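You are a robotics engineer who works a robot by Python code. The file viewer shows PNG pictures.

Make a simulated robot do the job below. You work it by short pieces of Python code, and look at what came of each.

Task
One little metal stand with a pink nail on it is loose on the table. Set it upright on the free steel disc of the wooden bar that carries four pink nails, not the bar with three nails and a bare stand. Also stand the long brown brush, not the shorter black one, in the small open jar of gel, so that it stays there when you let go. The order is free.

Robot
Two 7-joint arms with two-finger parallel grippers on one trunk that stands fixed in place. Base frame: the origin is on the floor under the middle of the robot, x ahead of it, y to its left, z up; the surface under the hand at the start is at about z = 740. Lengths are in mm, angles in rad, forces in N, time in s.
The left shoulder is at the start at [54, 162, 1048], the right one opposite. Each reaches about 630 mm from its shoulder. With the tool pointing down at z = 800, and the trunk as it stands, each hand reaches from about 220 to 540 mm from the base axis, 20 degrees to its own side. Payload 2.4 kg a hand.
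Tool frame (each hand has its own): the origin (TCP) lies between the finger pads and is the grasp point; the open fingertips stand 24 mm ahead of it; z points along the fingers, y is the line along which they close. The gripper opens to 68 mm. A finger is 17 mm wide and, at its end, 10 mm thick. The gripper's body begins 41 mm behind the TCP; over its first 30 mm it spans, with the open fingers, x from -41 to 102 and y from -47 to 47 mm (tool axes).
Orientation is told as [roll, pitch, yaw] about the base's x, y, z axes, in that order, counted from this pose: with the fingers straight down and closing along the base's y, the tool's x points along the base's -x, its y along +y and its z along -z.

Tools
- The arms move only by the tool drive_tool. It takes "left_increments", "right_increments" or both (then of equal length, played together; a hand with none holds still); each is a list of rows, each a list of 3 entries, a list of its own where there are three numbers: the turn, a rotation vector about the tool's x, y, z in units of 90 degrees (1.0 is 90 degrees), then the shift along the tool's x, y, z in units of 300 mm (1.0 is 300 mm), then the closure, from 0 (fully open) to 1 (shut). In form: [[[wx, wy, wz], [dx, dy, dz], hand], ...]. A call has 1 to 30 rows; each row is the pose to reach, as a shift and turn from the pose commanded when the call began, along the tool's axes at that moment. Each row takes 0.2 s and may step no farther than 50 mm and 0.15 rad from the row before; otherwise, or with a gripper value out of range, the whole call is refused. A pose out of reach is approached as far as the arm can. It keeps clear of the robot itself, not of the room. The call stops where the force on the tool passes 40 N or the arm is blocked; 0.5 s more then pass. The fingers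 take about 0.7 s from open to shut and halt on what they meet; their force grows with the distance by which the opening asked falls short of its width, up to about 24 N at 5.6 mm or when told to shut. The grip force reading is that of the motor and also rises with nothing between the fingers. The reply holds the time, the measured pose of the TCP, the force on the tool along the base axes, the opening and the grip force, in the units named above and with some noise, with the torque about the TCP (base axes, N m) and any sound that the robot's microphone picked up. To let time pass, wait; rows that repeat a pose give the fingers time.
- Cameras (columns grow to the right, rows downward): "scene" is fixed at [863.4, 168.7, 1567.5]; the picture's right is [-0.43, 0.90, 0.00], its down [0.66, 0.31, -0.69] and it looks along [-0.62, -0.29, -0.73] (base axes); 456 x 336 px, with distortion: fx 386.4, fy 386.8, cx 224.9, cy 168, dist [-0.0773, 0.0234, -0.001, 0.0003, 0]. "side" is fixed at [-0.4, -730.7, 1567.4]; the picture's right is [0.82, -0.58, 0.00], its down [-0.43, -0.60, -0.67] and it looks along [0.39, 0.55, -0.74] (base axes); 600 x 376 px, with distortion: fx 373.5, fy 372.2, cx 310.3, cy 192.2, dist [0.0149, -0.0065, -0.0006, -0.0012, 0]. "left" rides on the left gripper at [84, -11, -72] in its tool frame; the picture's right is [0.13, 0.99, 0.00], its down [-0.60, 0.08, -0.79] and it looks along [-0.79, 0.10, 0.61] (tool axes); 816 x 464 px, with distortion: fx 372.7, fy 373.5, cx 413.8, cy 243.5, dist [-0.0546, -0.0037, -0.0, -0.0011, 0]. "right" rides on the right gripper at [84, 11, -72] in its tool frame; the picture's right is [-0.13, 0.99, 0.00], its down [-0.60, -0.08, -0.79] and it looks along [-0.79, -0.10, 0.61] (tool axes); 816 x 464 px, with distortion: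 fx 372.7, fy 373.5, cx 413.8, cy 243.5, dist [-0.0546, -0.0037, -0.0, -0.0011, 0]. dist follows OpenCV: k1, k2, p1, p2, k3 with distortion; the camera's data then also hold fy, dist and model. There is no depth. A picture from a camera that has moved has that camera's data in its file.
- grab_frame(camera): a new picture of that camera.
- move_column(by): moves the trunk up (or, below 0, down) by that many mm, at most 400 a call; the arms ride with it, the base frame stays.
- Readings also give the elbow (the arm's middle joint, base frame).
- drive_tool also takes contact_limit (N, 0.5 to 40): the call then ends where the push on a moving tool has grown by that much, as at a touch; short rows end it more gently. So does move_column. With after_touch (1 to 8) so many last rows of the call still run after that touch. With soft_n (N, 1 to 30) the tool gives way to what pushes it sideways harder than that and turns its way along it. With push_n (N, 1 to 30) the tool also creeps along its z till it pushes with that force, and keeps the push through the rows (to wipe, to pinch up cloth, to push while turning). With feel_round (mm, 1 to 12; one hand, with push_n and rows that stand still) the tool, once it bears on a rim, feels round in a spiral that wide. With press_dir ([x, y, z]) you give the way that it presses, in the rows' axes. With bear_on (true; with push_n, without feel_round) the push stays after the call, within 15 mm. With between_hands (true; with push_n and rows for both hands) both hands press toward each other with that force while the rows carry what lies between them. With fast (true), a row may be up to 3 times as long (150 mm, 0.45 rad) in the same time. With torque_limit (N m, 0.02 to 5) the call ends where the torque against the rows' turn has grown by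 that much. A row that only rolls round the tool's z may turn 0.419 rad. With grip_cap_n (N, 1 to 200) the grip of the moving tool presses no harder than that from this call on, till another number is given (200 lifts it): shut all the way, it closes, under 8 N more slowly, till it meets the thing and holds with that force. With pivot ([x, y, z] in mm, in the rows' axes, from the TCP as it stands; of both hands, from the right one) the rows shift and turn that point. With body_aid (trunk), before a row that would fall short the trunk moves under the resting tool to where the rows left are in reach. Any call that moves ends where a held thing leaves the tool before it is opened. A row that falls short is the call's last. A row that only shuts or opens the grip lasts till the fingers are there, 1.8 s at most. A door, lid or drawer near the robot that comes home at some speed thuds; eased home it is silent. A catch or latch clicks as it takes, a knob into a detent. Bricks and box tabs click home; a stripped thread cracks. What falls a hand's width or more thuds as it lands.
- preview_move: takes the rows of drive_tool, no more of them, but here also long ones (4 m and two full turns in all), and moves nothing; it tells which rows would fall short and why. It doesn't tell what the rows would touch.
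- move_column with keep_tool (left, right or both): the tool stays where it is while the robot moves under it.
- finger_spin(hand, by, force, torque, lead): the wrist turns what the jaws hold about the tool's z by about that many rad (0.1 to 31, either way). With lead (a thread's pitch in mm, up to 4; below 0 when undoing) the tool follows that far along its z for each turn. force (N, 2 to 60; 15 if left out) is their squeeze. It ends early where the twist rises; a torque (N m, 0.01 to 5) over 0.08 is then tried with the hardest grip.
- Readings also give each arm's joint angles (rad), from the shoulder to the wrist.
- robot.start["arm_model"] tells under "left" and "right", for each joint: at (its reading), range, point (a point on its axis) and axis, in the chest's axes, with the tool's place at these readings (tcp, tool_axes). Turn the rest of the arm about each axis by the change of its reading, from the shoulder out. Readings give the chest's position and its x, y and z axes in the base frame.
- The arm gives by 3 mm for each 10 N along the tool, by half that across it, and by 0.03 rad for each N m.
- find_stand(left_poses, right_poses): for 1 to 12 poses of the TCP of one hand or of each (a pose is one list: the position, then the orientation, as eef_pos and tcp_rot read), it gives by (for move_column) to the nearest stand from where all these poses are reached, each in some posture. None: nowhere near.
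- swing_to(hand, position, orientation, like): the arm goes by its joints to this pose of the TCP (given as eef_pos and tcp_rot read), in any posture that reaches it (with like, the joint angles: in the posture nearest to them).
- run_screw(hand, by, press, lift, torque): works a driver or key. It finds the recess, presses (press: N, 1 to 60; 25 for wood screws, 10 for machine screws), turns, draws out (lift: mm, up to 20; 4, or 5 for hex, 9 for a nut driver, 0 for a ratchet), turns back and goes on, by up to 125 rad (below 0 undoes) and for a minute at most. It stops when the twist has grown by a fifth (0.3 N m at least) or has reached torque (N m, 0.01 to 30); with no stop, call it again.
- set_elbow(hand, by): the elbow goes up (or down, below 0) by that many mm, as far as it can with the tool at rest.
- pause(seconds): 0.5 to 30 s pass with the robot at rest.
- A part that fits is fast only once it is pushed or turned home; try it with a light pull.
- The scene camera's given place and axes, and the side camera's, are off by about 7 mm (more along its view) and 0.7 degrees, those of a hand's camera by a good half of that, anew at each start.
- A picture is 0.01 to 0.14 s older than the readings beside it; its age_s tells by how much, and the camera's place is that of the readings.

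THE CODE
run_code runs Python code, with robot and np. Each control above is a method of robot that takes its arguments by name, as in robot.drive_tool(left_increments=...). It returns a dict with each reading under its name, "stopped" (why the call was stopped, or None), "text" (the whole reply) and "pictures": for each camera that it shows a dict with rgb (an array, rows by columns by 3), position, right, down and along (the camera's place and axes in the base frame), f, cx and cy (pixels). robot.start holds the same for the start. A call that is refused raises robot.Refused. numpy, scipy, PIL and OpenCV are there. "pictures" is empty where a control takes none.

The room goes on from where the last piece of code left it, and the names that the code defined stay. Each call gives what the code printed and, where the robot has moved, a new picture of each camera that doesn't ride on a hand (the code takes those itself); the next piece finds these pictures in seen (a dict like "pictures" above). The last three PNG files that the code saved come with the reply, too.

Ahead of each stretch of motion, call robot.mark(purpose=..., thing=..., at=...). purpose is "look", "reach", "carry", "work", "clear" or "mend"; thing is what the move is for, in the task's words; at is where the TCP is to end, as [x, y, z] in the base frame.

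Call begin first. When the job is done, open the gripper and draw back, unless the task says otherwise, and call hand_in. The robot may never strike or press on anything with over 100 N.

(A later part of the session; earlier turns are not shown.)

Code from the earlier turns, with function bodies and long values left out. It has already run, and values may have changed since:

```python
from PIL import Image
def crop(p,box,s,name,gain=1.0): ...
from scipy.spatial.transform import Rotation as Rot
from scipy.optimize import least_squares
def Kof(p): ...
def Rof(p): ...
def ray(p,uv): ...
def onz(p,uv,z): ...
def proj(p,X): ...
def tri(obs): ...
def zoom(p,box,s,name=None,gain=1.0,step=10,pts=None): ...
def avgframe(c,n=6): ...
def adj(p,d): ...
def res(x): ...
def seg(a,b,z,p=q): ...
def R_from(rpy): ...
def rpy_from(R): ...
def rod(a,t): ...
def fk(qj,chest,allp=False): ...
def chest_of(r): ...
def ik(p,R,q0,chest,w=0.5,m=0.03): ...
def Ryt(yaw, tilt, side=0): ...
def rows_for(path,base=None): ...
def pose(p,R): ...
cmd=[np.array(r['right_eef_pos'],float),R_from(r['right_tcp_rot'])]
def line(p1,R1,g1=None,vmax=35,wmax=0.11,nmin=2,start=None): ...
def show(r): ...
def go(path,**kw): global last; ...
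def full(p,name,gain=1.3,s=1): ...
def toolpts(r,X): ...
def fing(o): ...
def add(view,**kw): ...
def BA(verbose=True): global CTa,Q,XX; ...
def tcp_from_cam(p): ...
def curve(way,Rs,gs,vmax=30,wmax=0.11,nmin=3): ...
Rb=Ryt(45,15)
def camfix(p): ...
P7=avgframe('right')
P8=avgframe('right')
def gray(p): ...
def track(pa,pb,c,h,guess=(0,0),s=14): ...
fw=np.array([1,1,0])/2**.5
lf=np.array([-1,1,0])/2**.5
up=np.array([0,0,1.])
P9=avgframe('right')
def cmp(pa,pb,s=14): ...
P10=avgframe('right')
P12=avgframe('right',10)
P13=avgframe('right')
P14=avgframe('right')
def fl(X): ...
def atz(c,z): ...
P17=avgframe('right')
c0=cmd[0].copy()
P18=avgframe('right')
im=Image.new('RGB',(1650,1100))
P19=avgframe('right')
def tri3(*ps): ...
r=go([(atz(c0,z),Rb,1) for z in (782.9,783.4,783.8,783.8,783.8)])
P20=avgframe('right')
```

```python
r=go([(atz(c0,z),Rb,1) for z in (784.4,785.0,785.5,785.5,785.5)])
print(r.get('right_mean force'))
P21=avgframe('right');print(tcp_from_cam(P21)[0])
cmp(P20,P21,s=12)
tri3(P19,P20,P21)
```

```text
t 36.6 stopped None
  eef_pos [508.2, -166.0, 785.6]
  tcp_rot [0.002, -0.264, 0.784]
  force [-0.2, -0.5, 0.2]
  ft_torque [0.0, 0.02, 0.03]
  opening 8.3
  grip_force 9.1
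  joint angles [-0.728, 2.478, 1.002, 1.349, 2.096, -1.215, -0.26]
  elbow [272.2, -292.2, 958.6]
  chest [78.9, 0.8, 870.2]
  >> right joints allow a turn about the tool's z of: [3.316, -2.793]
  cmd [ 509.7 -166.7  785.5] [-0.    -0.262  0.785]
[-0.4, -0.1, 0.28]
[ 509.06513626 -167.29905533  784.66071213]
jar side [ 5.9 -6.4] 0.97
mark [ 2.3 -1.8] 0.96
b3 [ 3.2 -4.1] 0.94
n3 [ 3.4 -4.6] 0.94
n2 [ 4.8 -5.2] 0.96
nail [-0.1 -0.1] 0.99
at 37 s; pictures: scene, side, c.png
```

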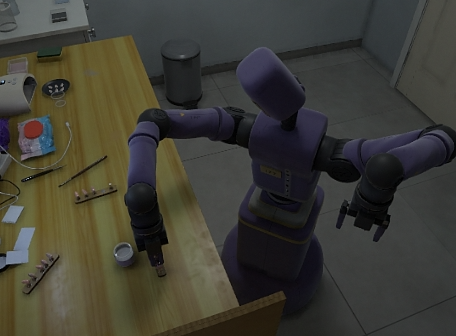

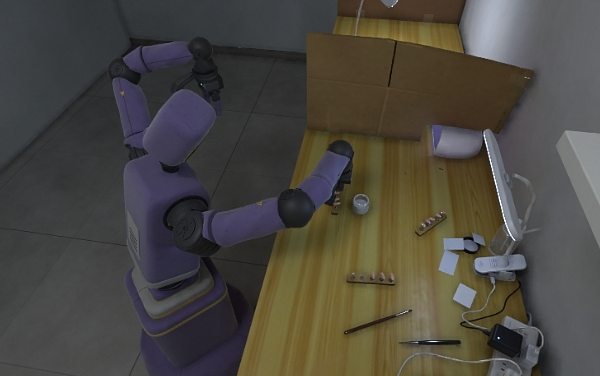

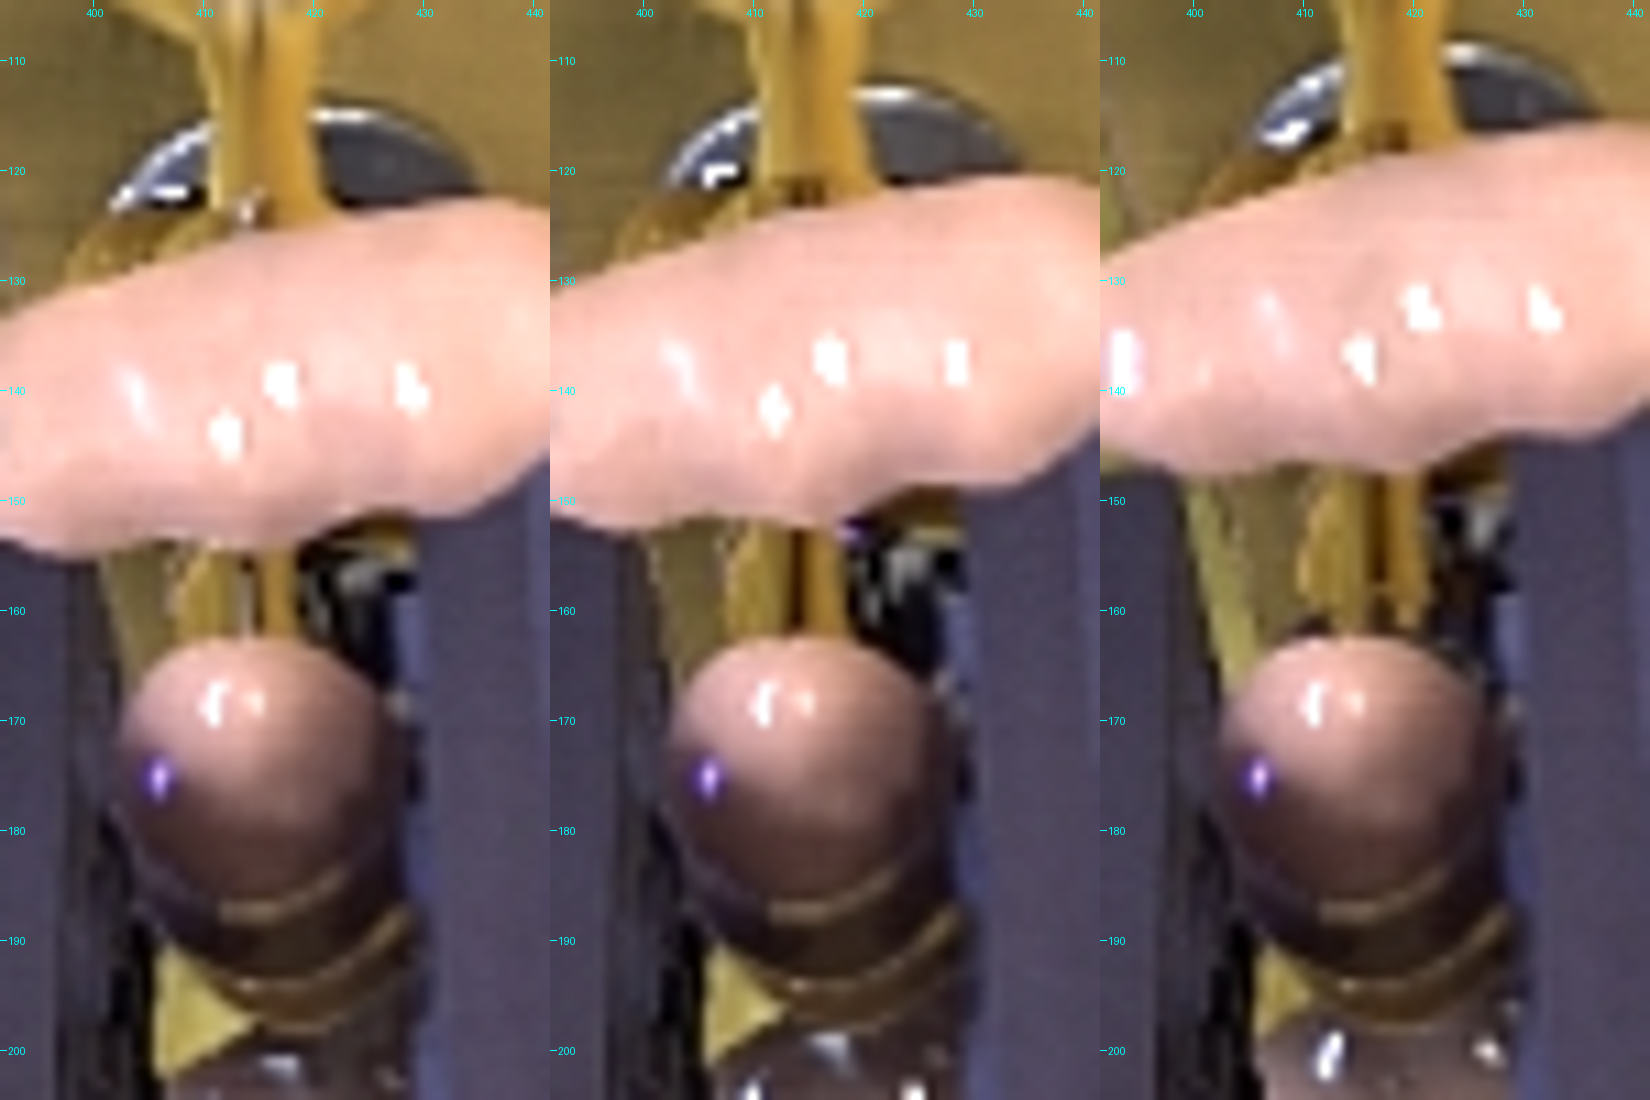

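```python
c0=cmd[0].copy()
tg=c0-1.2*fw+1.7*lf
robot.mark(purpose='mend',thing='metal stand with its pink nail, eased to the middle of the steel disc',at=[float(v) for v in atz(tg,779)])
c1=c0+0.5*lf
path=[(atz(c1,z),Rb,1) for z in (783.5,782,780.8,779.8,779)]+[(atz(c1+(tg-c1)*t,779),Rb,1) for t in (0.1,0.25,.4,.55,.7,.85,1,1,1,1,1)]
r=go(path,contact_limit=10)
print(r.get('right_mean force'))
P22=avgframe('right');print(tcp_from_cam(P22)[0])
cmp(P21,P22,s=22)
tri3(P18,P21,P22)
```

```text
t 40.0 stopped None
  eef_pos [507.6, -165.3, 780.0]
  tcp_rot [0.003, -0.265, 0.783]
  force [-0.1, 1.5, 3.4]
  ft_torque [0.01, -0.01, -0.01]
  opening 8.3
  grip_force 9.8
  joint angles [-0.733, 2.471, 0.997, 1.37, 2.089, -1.197, -0.25]
  elbow [271.9, -294.0, 959.2]
  chest [78.5, 1.0, 870.2]
  >> right joints allow a turn about the tool's z of: [3.316, -2.793]
  cmd [ 507.7 -166.4  779. ] [-0.    -0.262  0.785]
[-0.19, 0.41, 3.67]
[ 506.64589474 -166.86527653  779.405993  ]
jar side [-10.2  20.5] 0.95
mark [-2.6  6.1] 0.96
b3 [-7.  11.5] 0.83
n3 [-7.8 13.5] 0.91
n2 [-11.  15.] 0.91
nail [-0.1  1.4] 0.96
at 40 s; pictures: scene, side, c.png
```

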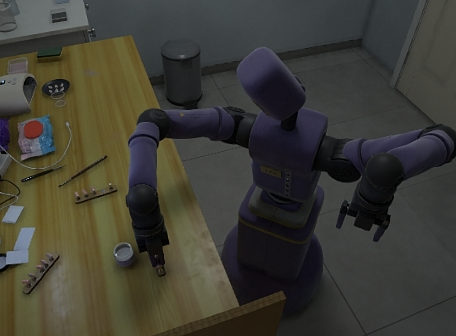

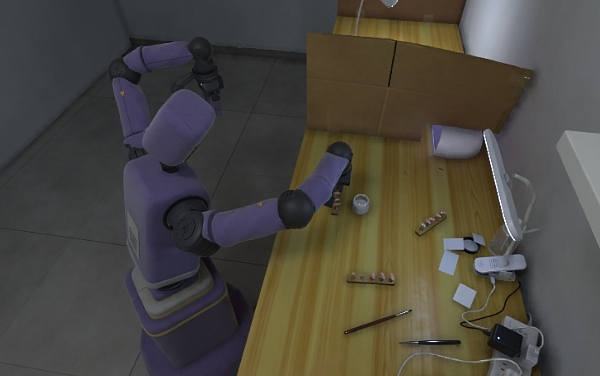

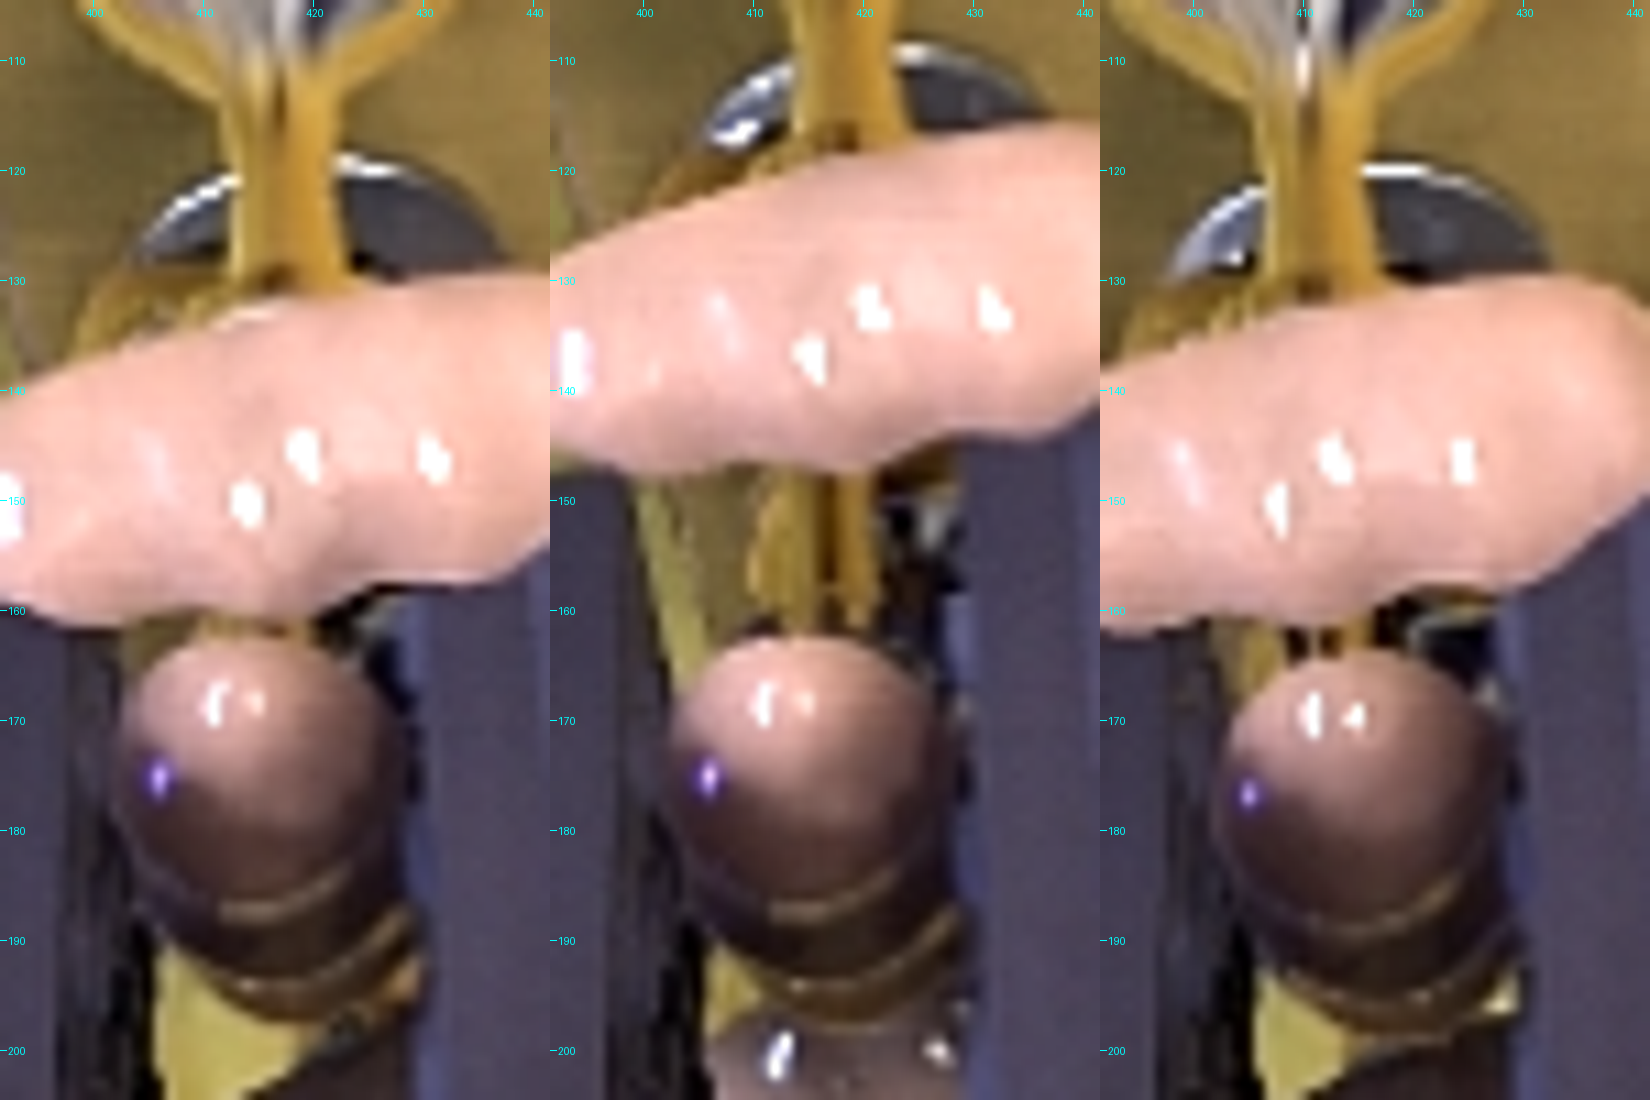

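```python
c0=cmd[0].copy();tg=c0+2.0*lf
robot.mark(purpose='mend',thing='metal stand, eased to the middle of the steel disc',at=[float(v) for v in atz(tg,782.6)])
path=[(atz(c0,z),Rb,1) for z in (780.5,782,782.6)]+[(atz(c0+(tg-c0)*t,782.6),Rb,1) for t in (0.25,.5,.75,1)]
r=go(path)
P23=avgframe('right');print(tcp_from_cam(P23)[0])
cmp(P22,P23,s=22)
def tri3(*ps):
    im=Image.new('RGB',(560*len(ps),960))
    for i,p in enumerate(ps): im.paste(zoom(p,(378,100,448,220),8,None,2.8),(560*i,0))
    im.save('c.png')
tri3(P20,P22,P23)
```

```text
t 41.5 stopped None
  eef_pos [505.7, -164.6, 783.4]
  tcp_rot [0.002, -0.263, 0.785]
  force [0.0, -0.3, -0.7]
  ft_torque [-0.01, -0.02, -0.02]
  opening 8.3
  grip_force 8.9
  joint angles [-0.723, 2.471, 0.997, 1.379, 2.089, -1.203, -0.239]
  elbow [268.3, -294.3, 960.1]
  chest [78.9, 0.8, 870.2]
  >> right joints allow a turn about the tool's z of: [3.316, -2.793]
  cmd [ 506.3 -165.   782.6] [-0.    -0.262  0.785]
[ 505.81969736 -166.15070359  781.41821365]
jar side [-4.4 -7.6] 0.98
mark [-0.6 -2.9] 0.94
b3 [-1.8 -7.4] 0.9
n3 [-1.9 -8.2] 0.93
n2 [-4.4 -8.6] 0.89
nail [0.1 0.1] 0.99
at 42 s; pictures: scene, side, c.png
```

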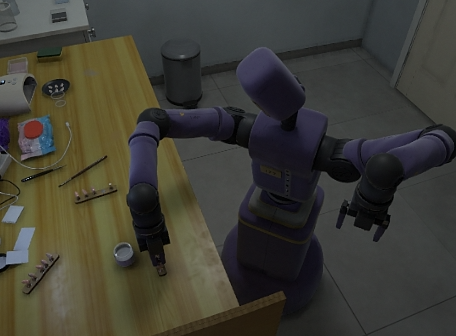

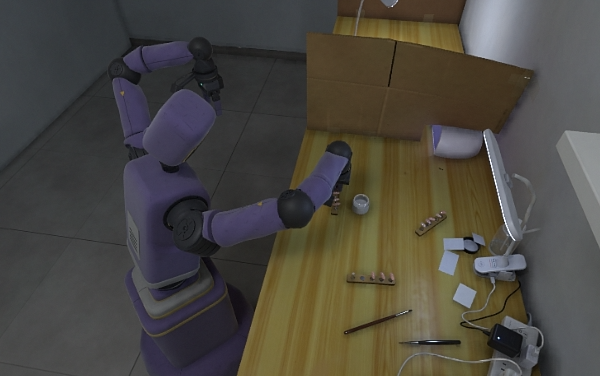

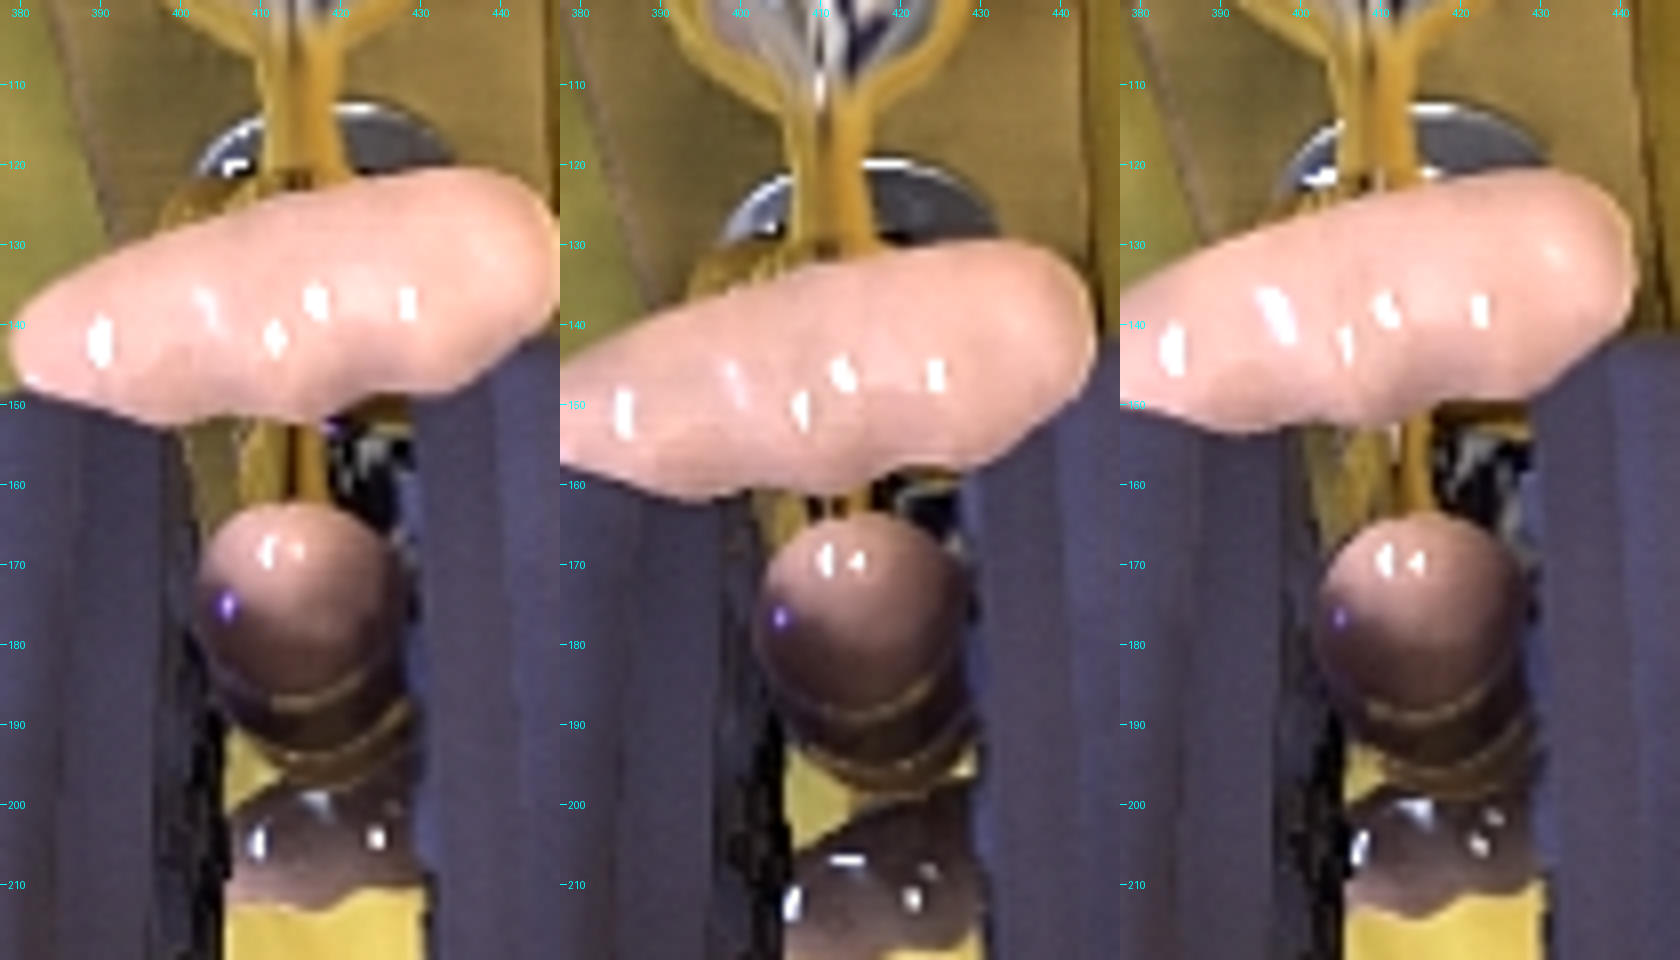

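```python
P23=avgframe('right',12)
im=Image.new('RGB',(1680,1200))
for i,p in enumerate((P9,P20,P23)):
    im.paste(zoom(p,(390,106,430,136),14,None,2.2),(560*i,0))
    im.paste(zoom(p,(395,145,435,200),14,None,2.8),(560*i,425))
im.save('a.png')
S={c:avgframe(c,10) for c in ('scene','side','left')}
im=Image.new('RGB',(1800,600));im.paste(zoom(S['scene'],(135,240,175,280),15,None,2.2),(0,0));im.paste(zoom(S['side'],(318,175,358,215),15,None,1.8),(600,0));im.paste(zoom(S['left'],(0,170,60,230),10,None,1.6),(1200,0));im.save('b.png')
full(P23,'c.png',1.5,2)
```

```text
at 42 s; pictures: a.png, b.png, c.png
```

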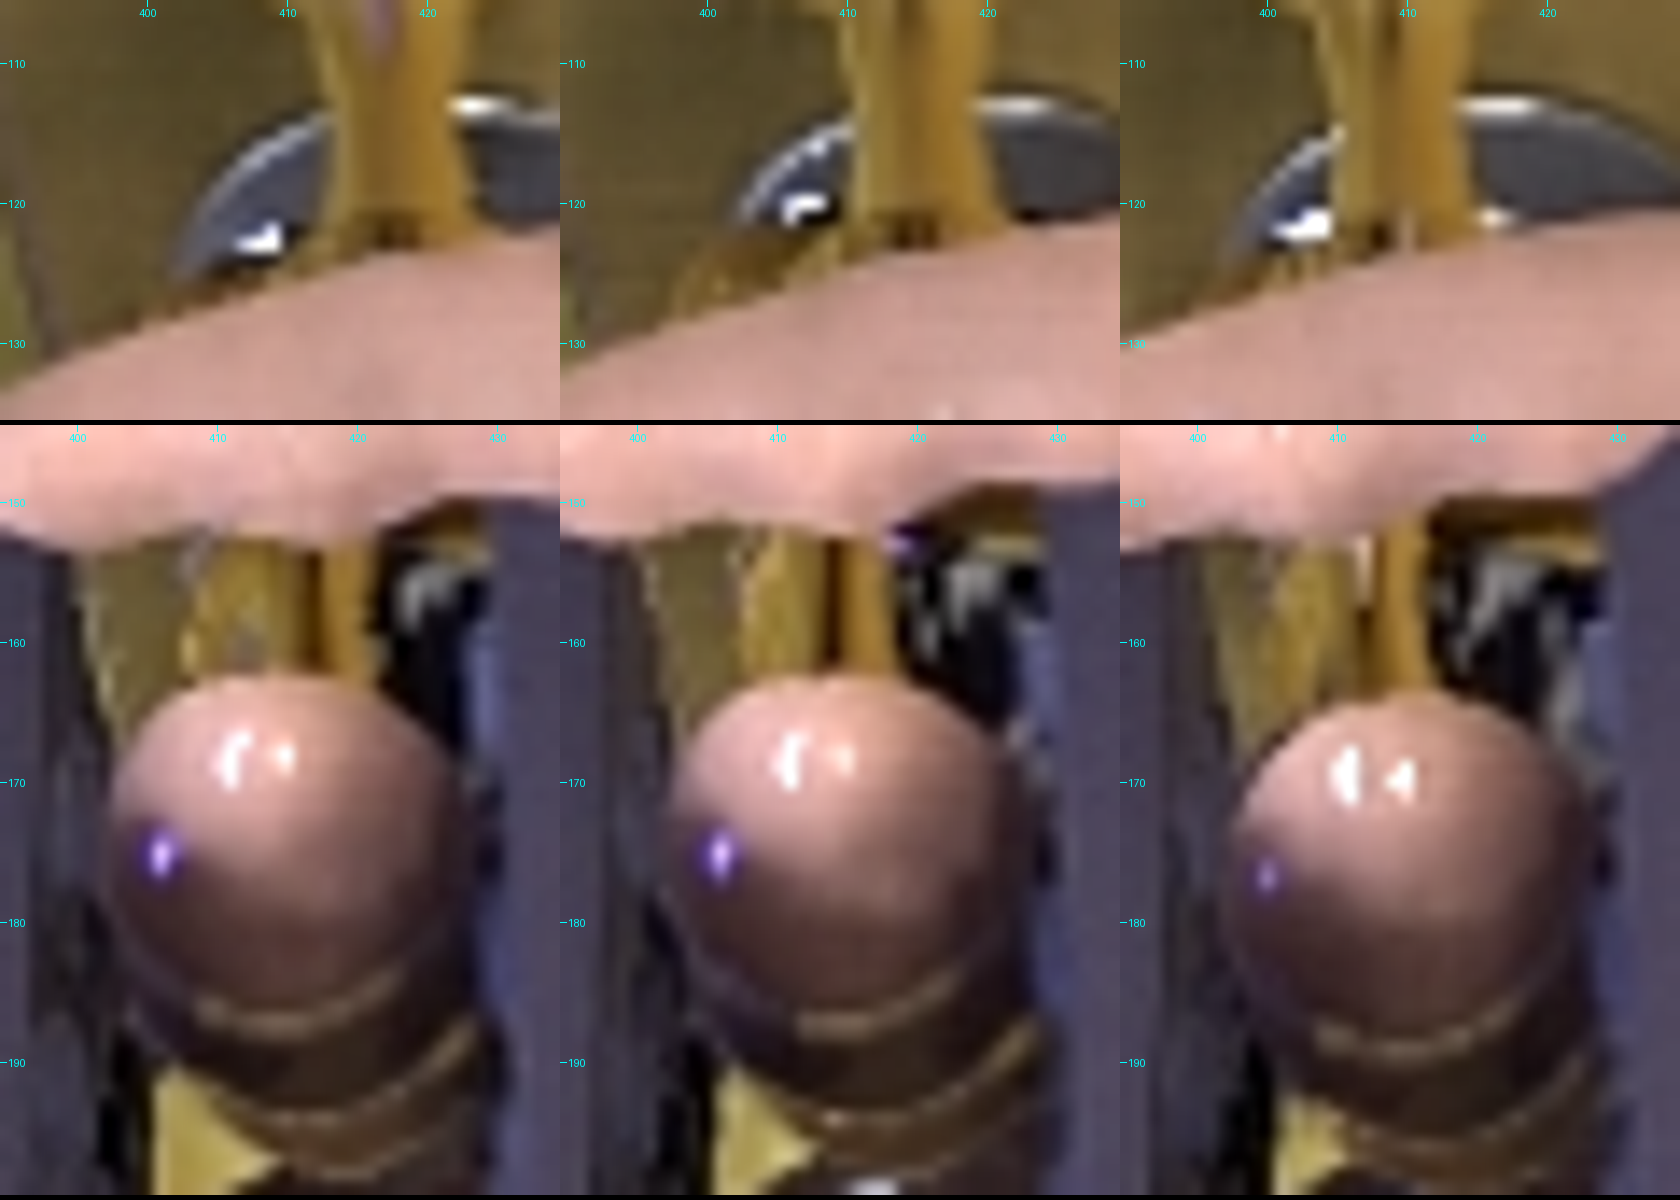

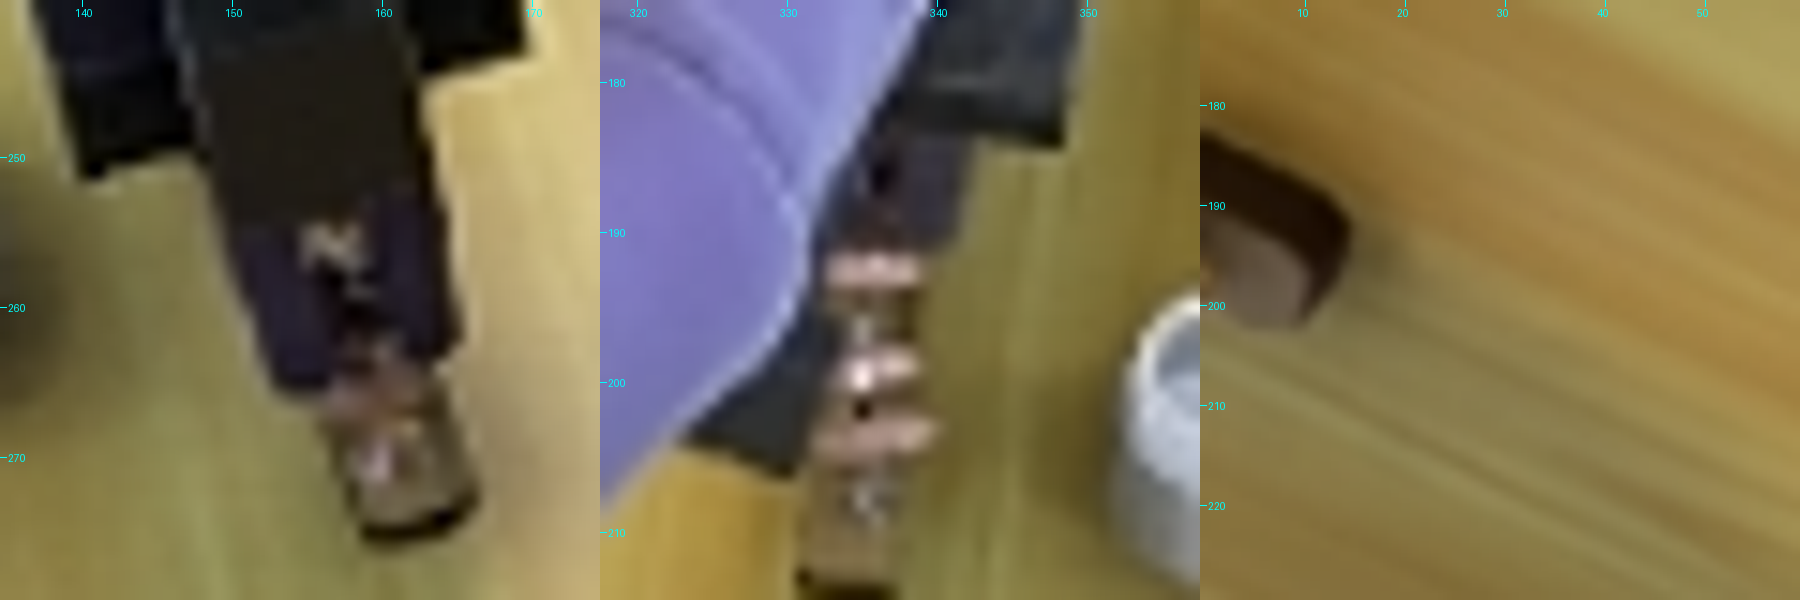

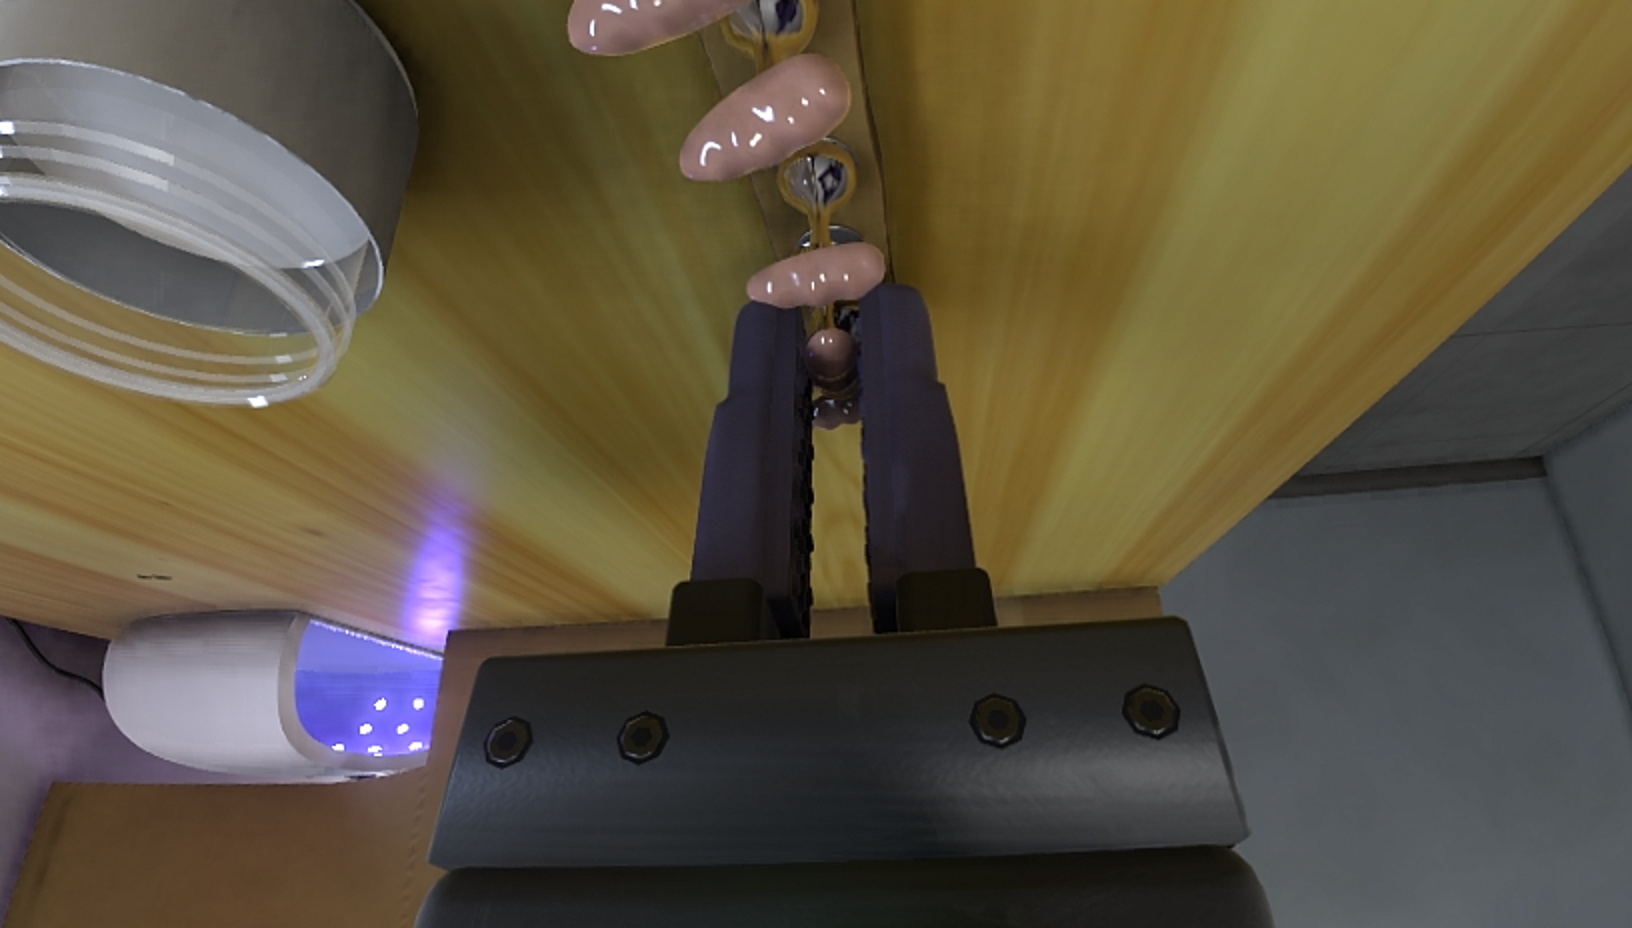

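```python
c0=cmd[0].copy();c1=c0-1.1*lf-0.3*up;c2=c1-2.5*fw
robot.mark(purpose='mend',thing='pink nail on its metal stand, light pull to check that it holds',at=[float(v) for v in c2])
r=go([((c0+c1)/2,Rb,1)]+[(c1,Rb,1)]*5)
P24=avgframe('right');print(tcp_from_cam(P24)[0])
cmp(P23,P24,s=14)
r=go([(c1+(c2-c1)*t,Rb,1) for t in (.15,.35,.55,.75,.9,1)])
P25=avgframe('right');print(tcp_from_cam(P25)[0])
cmp(P24,P25,s=14)
tri3(P23,P24,P25)
```

```text
t 42.8 stopped None
  eef_pos [507.4, -165.0, 783.1]
  tcp_rot [0.002, -0.263, 0.785]
  force [0.3, -0.6, 0.5]
  ft_torque [-0.02, 0.0, -0.03]
  opening 8.3
  grip_force 9.2
  joint angles [-0.726, 2.471, 0.997, 1.377, 2.089, -1.201, -0.243]
  elbow [272.4, -295.8, 959.4]
  chest [78.9, 0.8, 870.2]
  >> right joints allow a turn about the tool's z of: [3.316, -2.793]
  cmd [ 507.  -165.7  782.3] [-0.    -0.262  0.785]
[ 506.74974989 -165.81728263  780.47956603]
jar side [1.6 2.6] 0.99
mark [-0.2  1.1] 0.96
b3 [2.9 3.1] 0.93
n3 [2.9 3.4] 0.97
n2 [3.4 3.8] 0.96
nail [-0.1 -0.1] 0.99
t 44.1 stopped None
  eef_pos [505.6, -168.2, 782.9]
  tcp_rot [0.002, -0.263, 0.785]
  force [0.3, 0.6, -0.5]
  ft_torque [-0.02, -0.01, 0.01]
  opening 8.3
  grip_force 9.0
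  joint angles [-0.721, 2.463, 0.995, 1.388, 2.087, -1.201, -0.243]
  elbow [269.7, -296.0, 959.7]
  chest [78.9, 0.8, 870.2]
  >> right joints allow a turn about the tool's z of: [3.316, -2.793]
  cmd [ 505.3 -167.5  782.3] [-0.    -0.262  0.785]
[ 505.07500341 -168.50196832  781.44155186]
jar side [7.1 3.2] 0.97
mark [2.8 0.1] 0.98
b3 [1.9 4.4] 0.91
n3 [2.2 3.6] 0.94
n2 [3.6 6.6] 0.89
nail [0.1 0.1] 1.0
at 44 s; pictures: scene, side, c.png
```

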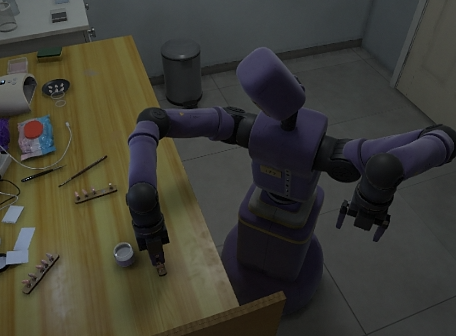

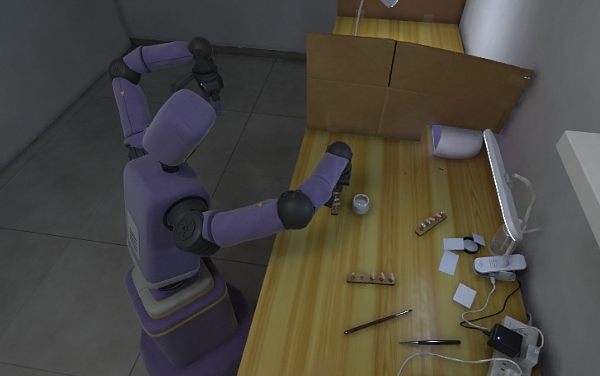

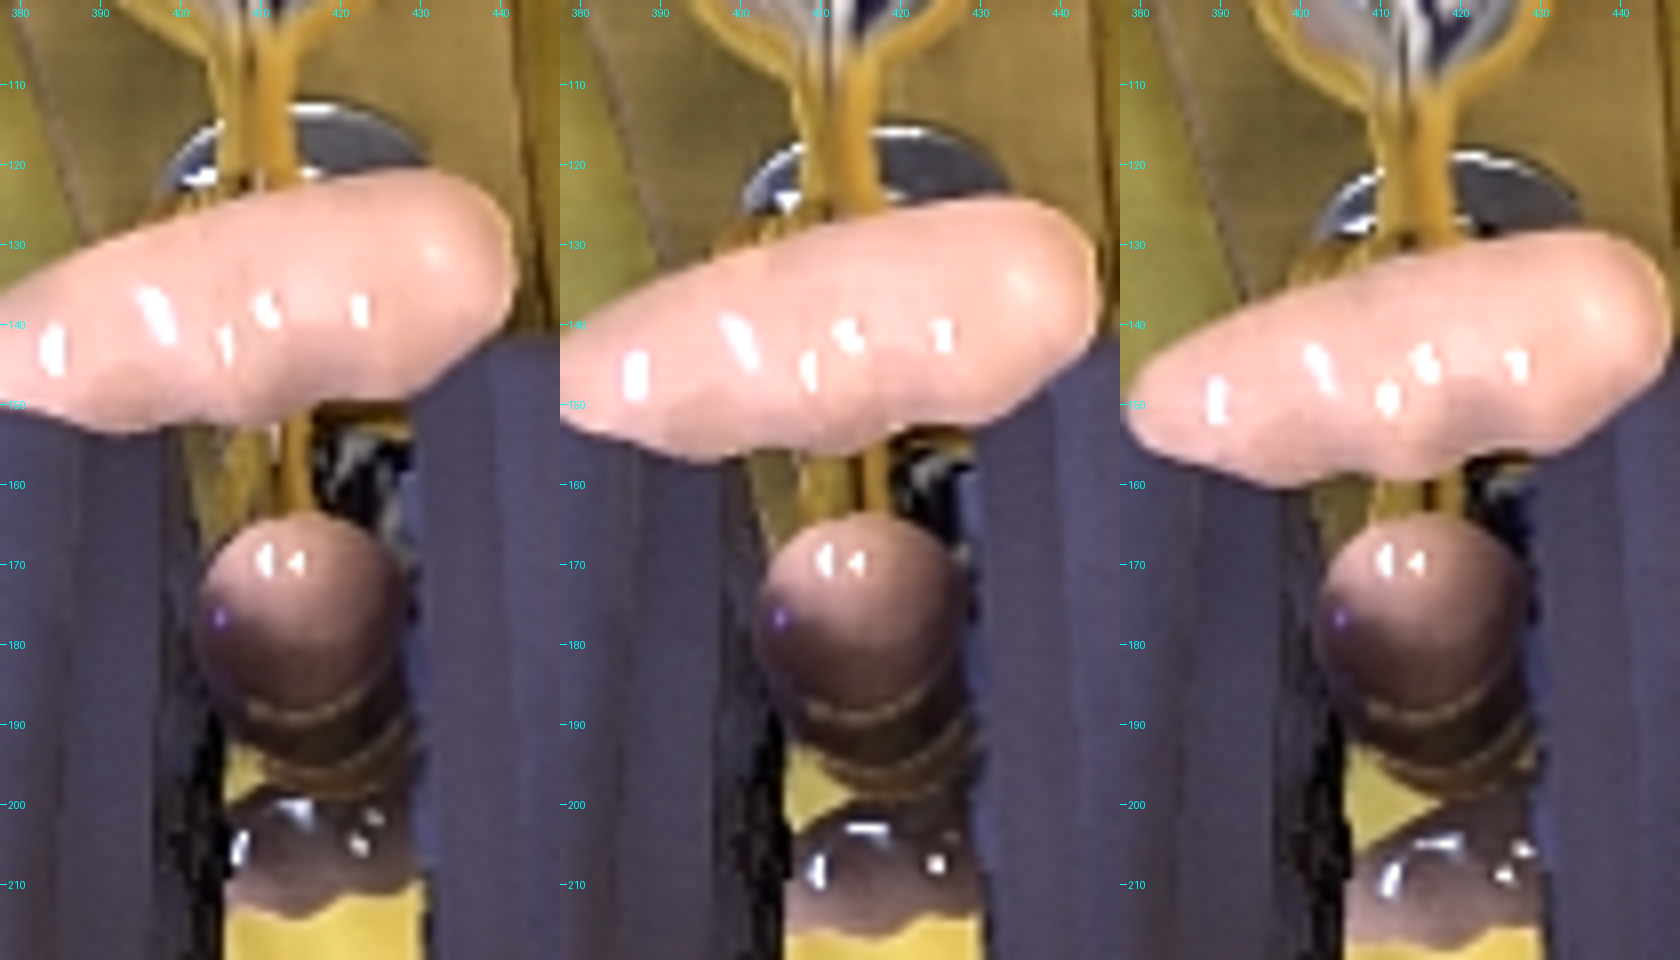

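```python
c8=camfix(P8)
patches={'n2tip':((372,83),(14,14),765),'n2end':((432,48),(17,15),763.5),'b3':((421,96),(20,13),746),'n3l':((395,147),(10,9),765),'n3r':((444,135),(12,8),763.5),'disc':((423,122),(17,6),744.5),'n5':((420,213),(10,6),765),'b2':((408,24),(22,13),746)}
def relpose(p,guess):
    Xs=[];uv=[]
    for n,(c,h,z) in patches.items():
        X=onz(c8,c,z);sc=110/np.linalg.norm(X-c8['position'])
        d,m=track(P8,p,c,h,guess=np.round(np.array(guess)*sc),s=9)
        if m>0.6: Xs.append(X);uv.append(np.array(c)+d)
    Xs=np.array(Xs);uv=np.array(uv);S0=np.array([513.5,-164.8,764])
    def f(x):
        Y=Rot.from_euler('z',x[3]).apply(Xs-S0)+S0-x[0]*fw-x[1]*lf-x[2]*up
        return (proj(c8,Y)-uv).ravel()
    s=least_squares(f,np.zeros(4),loss='soft_l1',f_scale=0.4);return np.round(s.x,2),len(Xs),round(float(np.sqrt(np.mean(s.fun**2))),2)
for n,p,g in (('P7',P7,(-10,8)),('P9',P9,(-5,-5)),('P10',P10,(-9,-3)),('P12',P12,(-8,7)),('P13',P13,(-9,-8)),('P14',P14,(-8,1)),('P17',P17,(-7,3)),('P19',P19,(-7,-3)),('P21',P21,(-4,-10)),('P22',P22,(-12,3)),('P23',P23,(-14,-5)),('P24',P24,(-11,-1)),('P25',P25,(-9,2))):
    print(n,relpose(p,g))
```

```text
P7 (array([-3.72,  3.34,  0.47, -0.01]), 6, 0.38)
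P9 (array([1.64, 0.98, 0.74, 0.01]), 8, 0.37)
P10 (array([-1.52,  2.33,  2.52,  0.01]), 7, 0.36)
P12 (array([-3.36,  2.  ,  0.66,  0.03]), 7, 0.39)
P13 (array([1.52, 1.71, 1.99, 0.02]), 7, 0.49)
P14 (array([ 0.63,  1.73, -0.36,  0.02]), 7, 0.42)
P17 (array([ 0.08,  1.48, -0.79,  0.02]), 7, 0.37)
P19 (array([0.64, 1.4 , 0.92, 0.02]), 7, 0.43)
P21 (array([0.15, 0.51, 3.56, 0.02]), 7, 0.47)
P22 (array([ 1.06,  2.65, -1.46,  0.02]), 7, 0.47)
P23 (array([1.17, 2.66, 1.22, 0.04]), 7, 0.69)
P24 (array([0.96, 1.85, 0.21, 0.04]), 7, 0.62)
P25 (array([-1.47,  1.57,  0.78,  0.04]), 7, 0.57)
at 44 s; pictures: none, as the robot has not moved
```

```python
c0=cmd[0].copy();seat=atz(c0+3.1*fw,781.4)
robot.mark(purpose='mend',thing='pink nail, lifted clear and set again on the putty of its stand',at=[float(v) for v in seat])
zs=(785,791,799,806,809,807,801,794,788.5,785,783.3,782.6)
path=[(atz(c0+(seat-c0)*min(1,(i+1)/5),z),Rb,1) for i,z in enumerate(zs)]
r=go(path)
P26=avgframe('right');print(tcp_from_cam(P26)[0])
print(relpose(P26,(-10,-6)))
tri3(P9,P24,P26)
```

```text
t 46.6 stopped None
  eef_pos [505.0, -164.8, 783.4]
  tcp_rot [0.004, -0.263, 0.785]
  force [-0.4, 0.9, -0.4]
  ft_torque [-0.01, 0.01, -0.03]
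  opening 8.3
  grip_force 9.1
  joint angles [-0.723, 2.473, 0.995, 1.374, 2.093, -1.203, -0.244]
  elbow [272.7, -291.2, 961.2]
  chest [78.9, 0.8, 870.2]
  >> right joints allow a turn about the tool's z of: [3.316, -2.793]
  cmd [ 507.5 -165.3  782.6] [-0.    -0.262  0.785]
[ 506.58222994 -166.66704117  782.1680863 ]
(array([0.01, 1.79, 0.93, 0.04]), 7, 0.69)
at 47 s; pictures: scene, side, c.png
```

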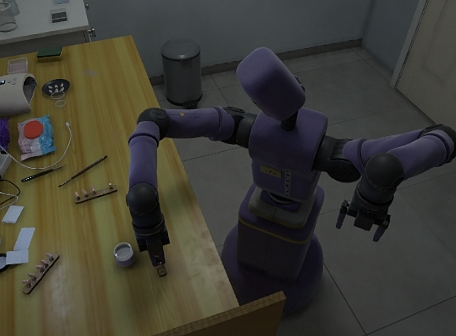

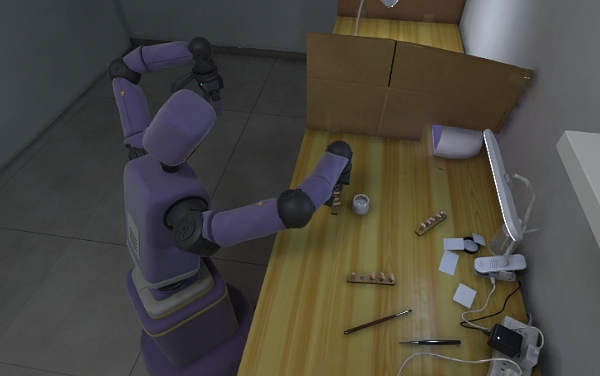

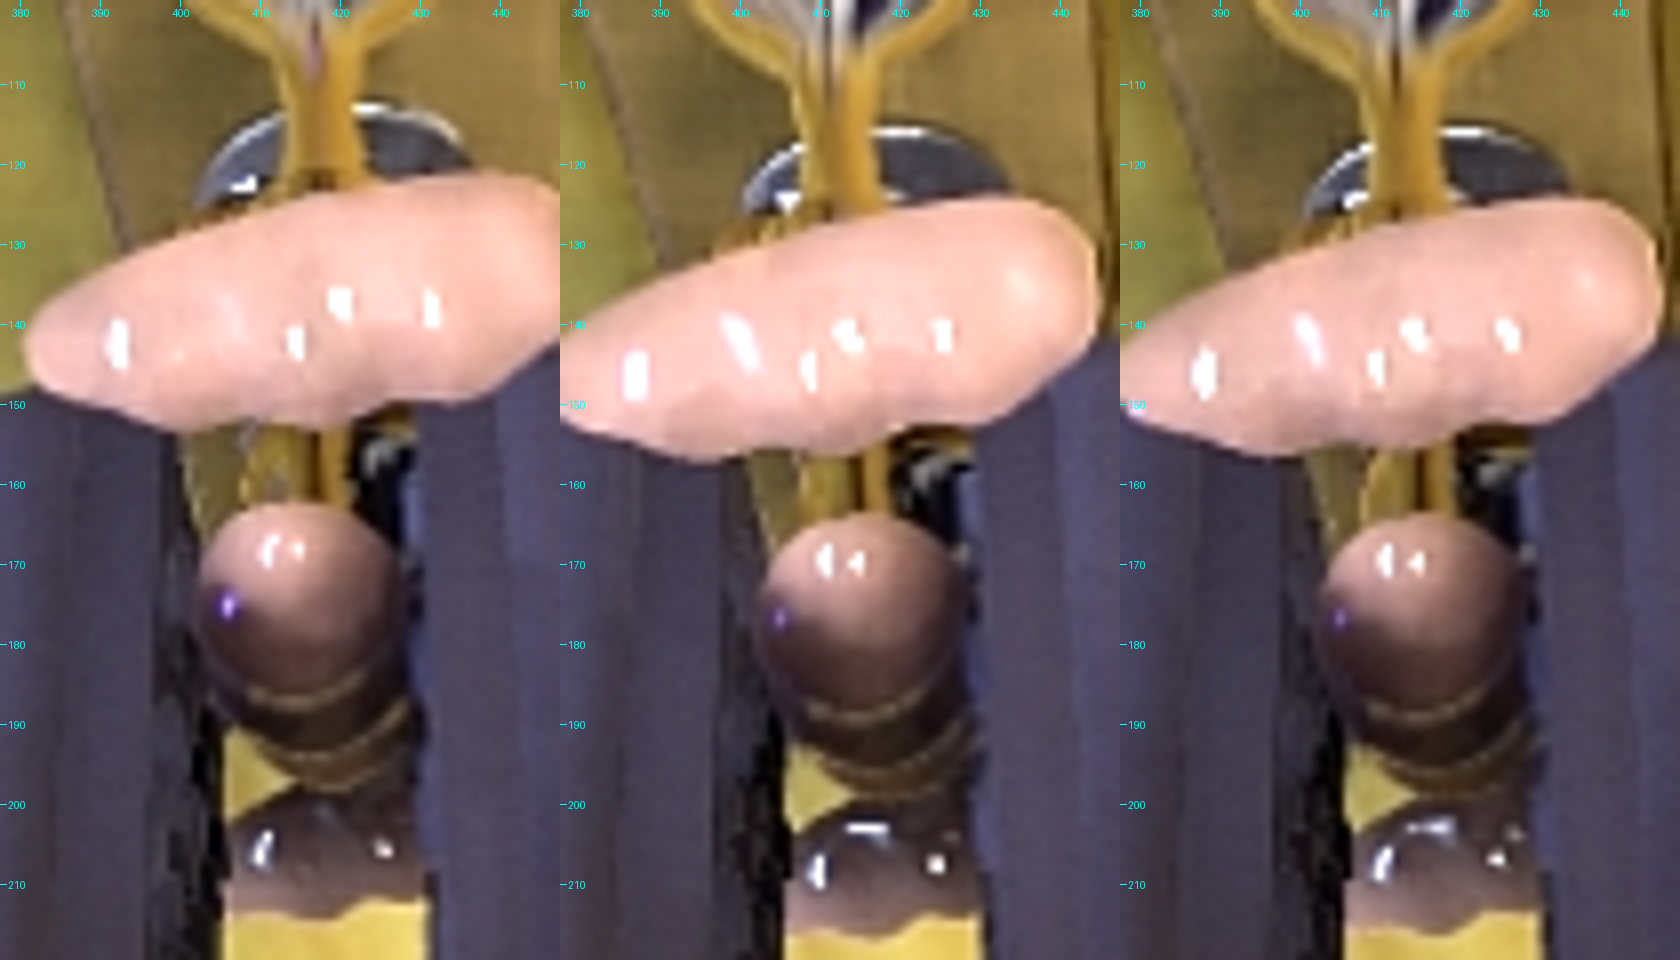

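```python
c0=cmd[0].copy();c1=c0+1.5*fw
r=go([((c0+c1)/2,Rb,1),(c1,Rb,1),(c1-0.6*up,Rb,1),(c1-1.1*up,Rb,1)]+[(c1-1.5*up,Rb,1)]*7)
print(r.get('right_mean force'))
P27=avgframe('right');print(tcp_from_cam(P27)[0])
print(relpose(P27,(-10,-1)))
cmp(P25,P26);print();cmp(P26,P27)
tri3(P9,P26,P27)
```

```text
t 48.9 stopped None
  eef_pos [507.7, -164.0, 781.8]
  tcp_rot [0.002, -0.263, 0.785]
  force [-0.4, 0.3, 0.5]
  ft_torque [-0.01, 0.03, -0.02]
  opening 8.3
  grip_force 8.7
  joint angles [-0.731, 2.482, 0.995, 1.367, 2.093, -1.197, -0.244]
  elbow [272.7, -290.6, 958.1]
  chest [78.9, 0.8, 870.2]
  >> right joints allow a turn about the tool's z of: [3.316, -2.793]
  cmd [ 508.5 -164.3  781.1] [-0.    -0.262  0.785]
[-0.29, 0.31, 0.14]
[ 507.5315438  -163.89545677  780.4155681 ]
(array([ 2.19,  1.84, -0.8 ,  0.04]), 7, 0.66)
jar side [-5.8 -6.4] 0.98
mark [-2.4 -0.9] 0.98
b3 [-1.2 -3.9] 0.92
n3 [-1.2 -3.8] 0.97
n2 [-1.8 -5.6] 0.96
nail [ 0.1 -0.1] 1.0

jar side [-7.6  1.6] 0.98
mark [-3.4  1.2] 0.88
b3 [-0.9 -0.8] 0.93
n3 [-1.3  0.3] 0.94
n2 [-2.6 -2.2] 0.91
nail [0.1 0.1] 1.0
at 49 s; pictures: scene, side, c.png
```

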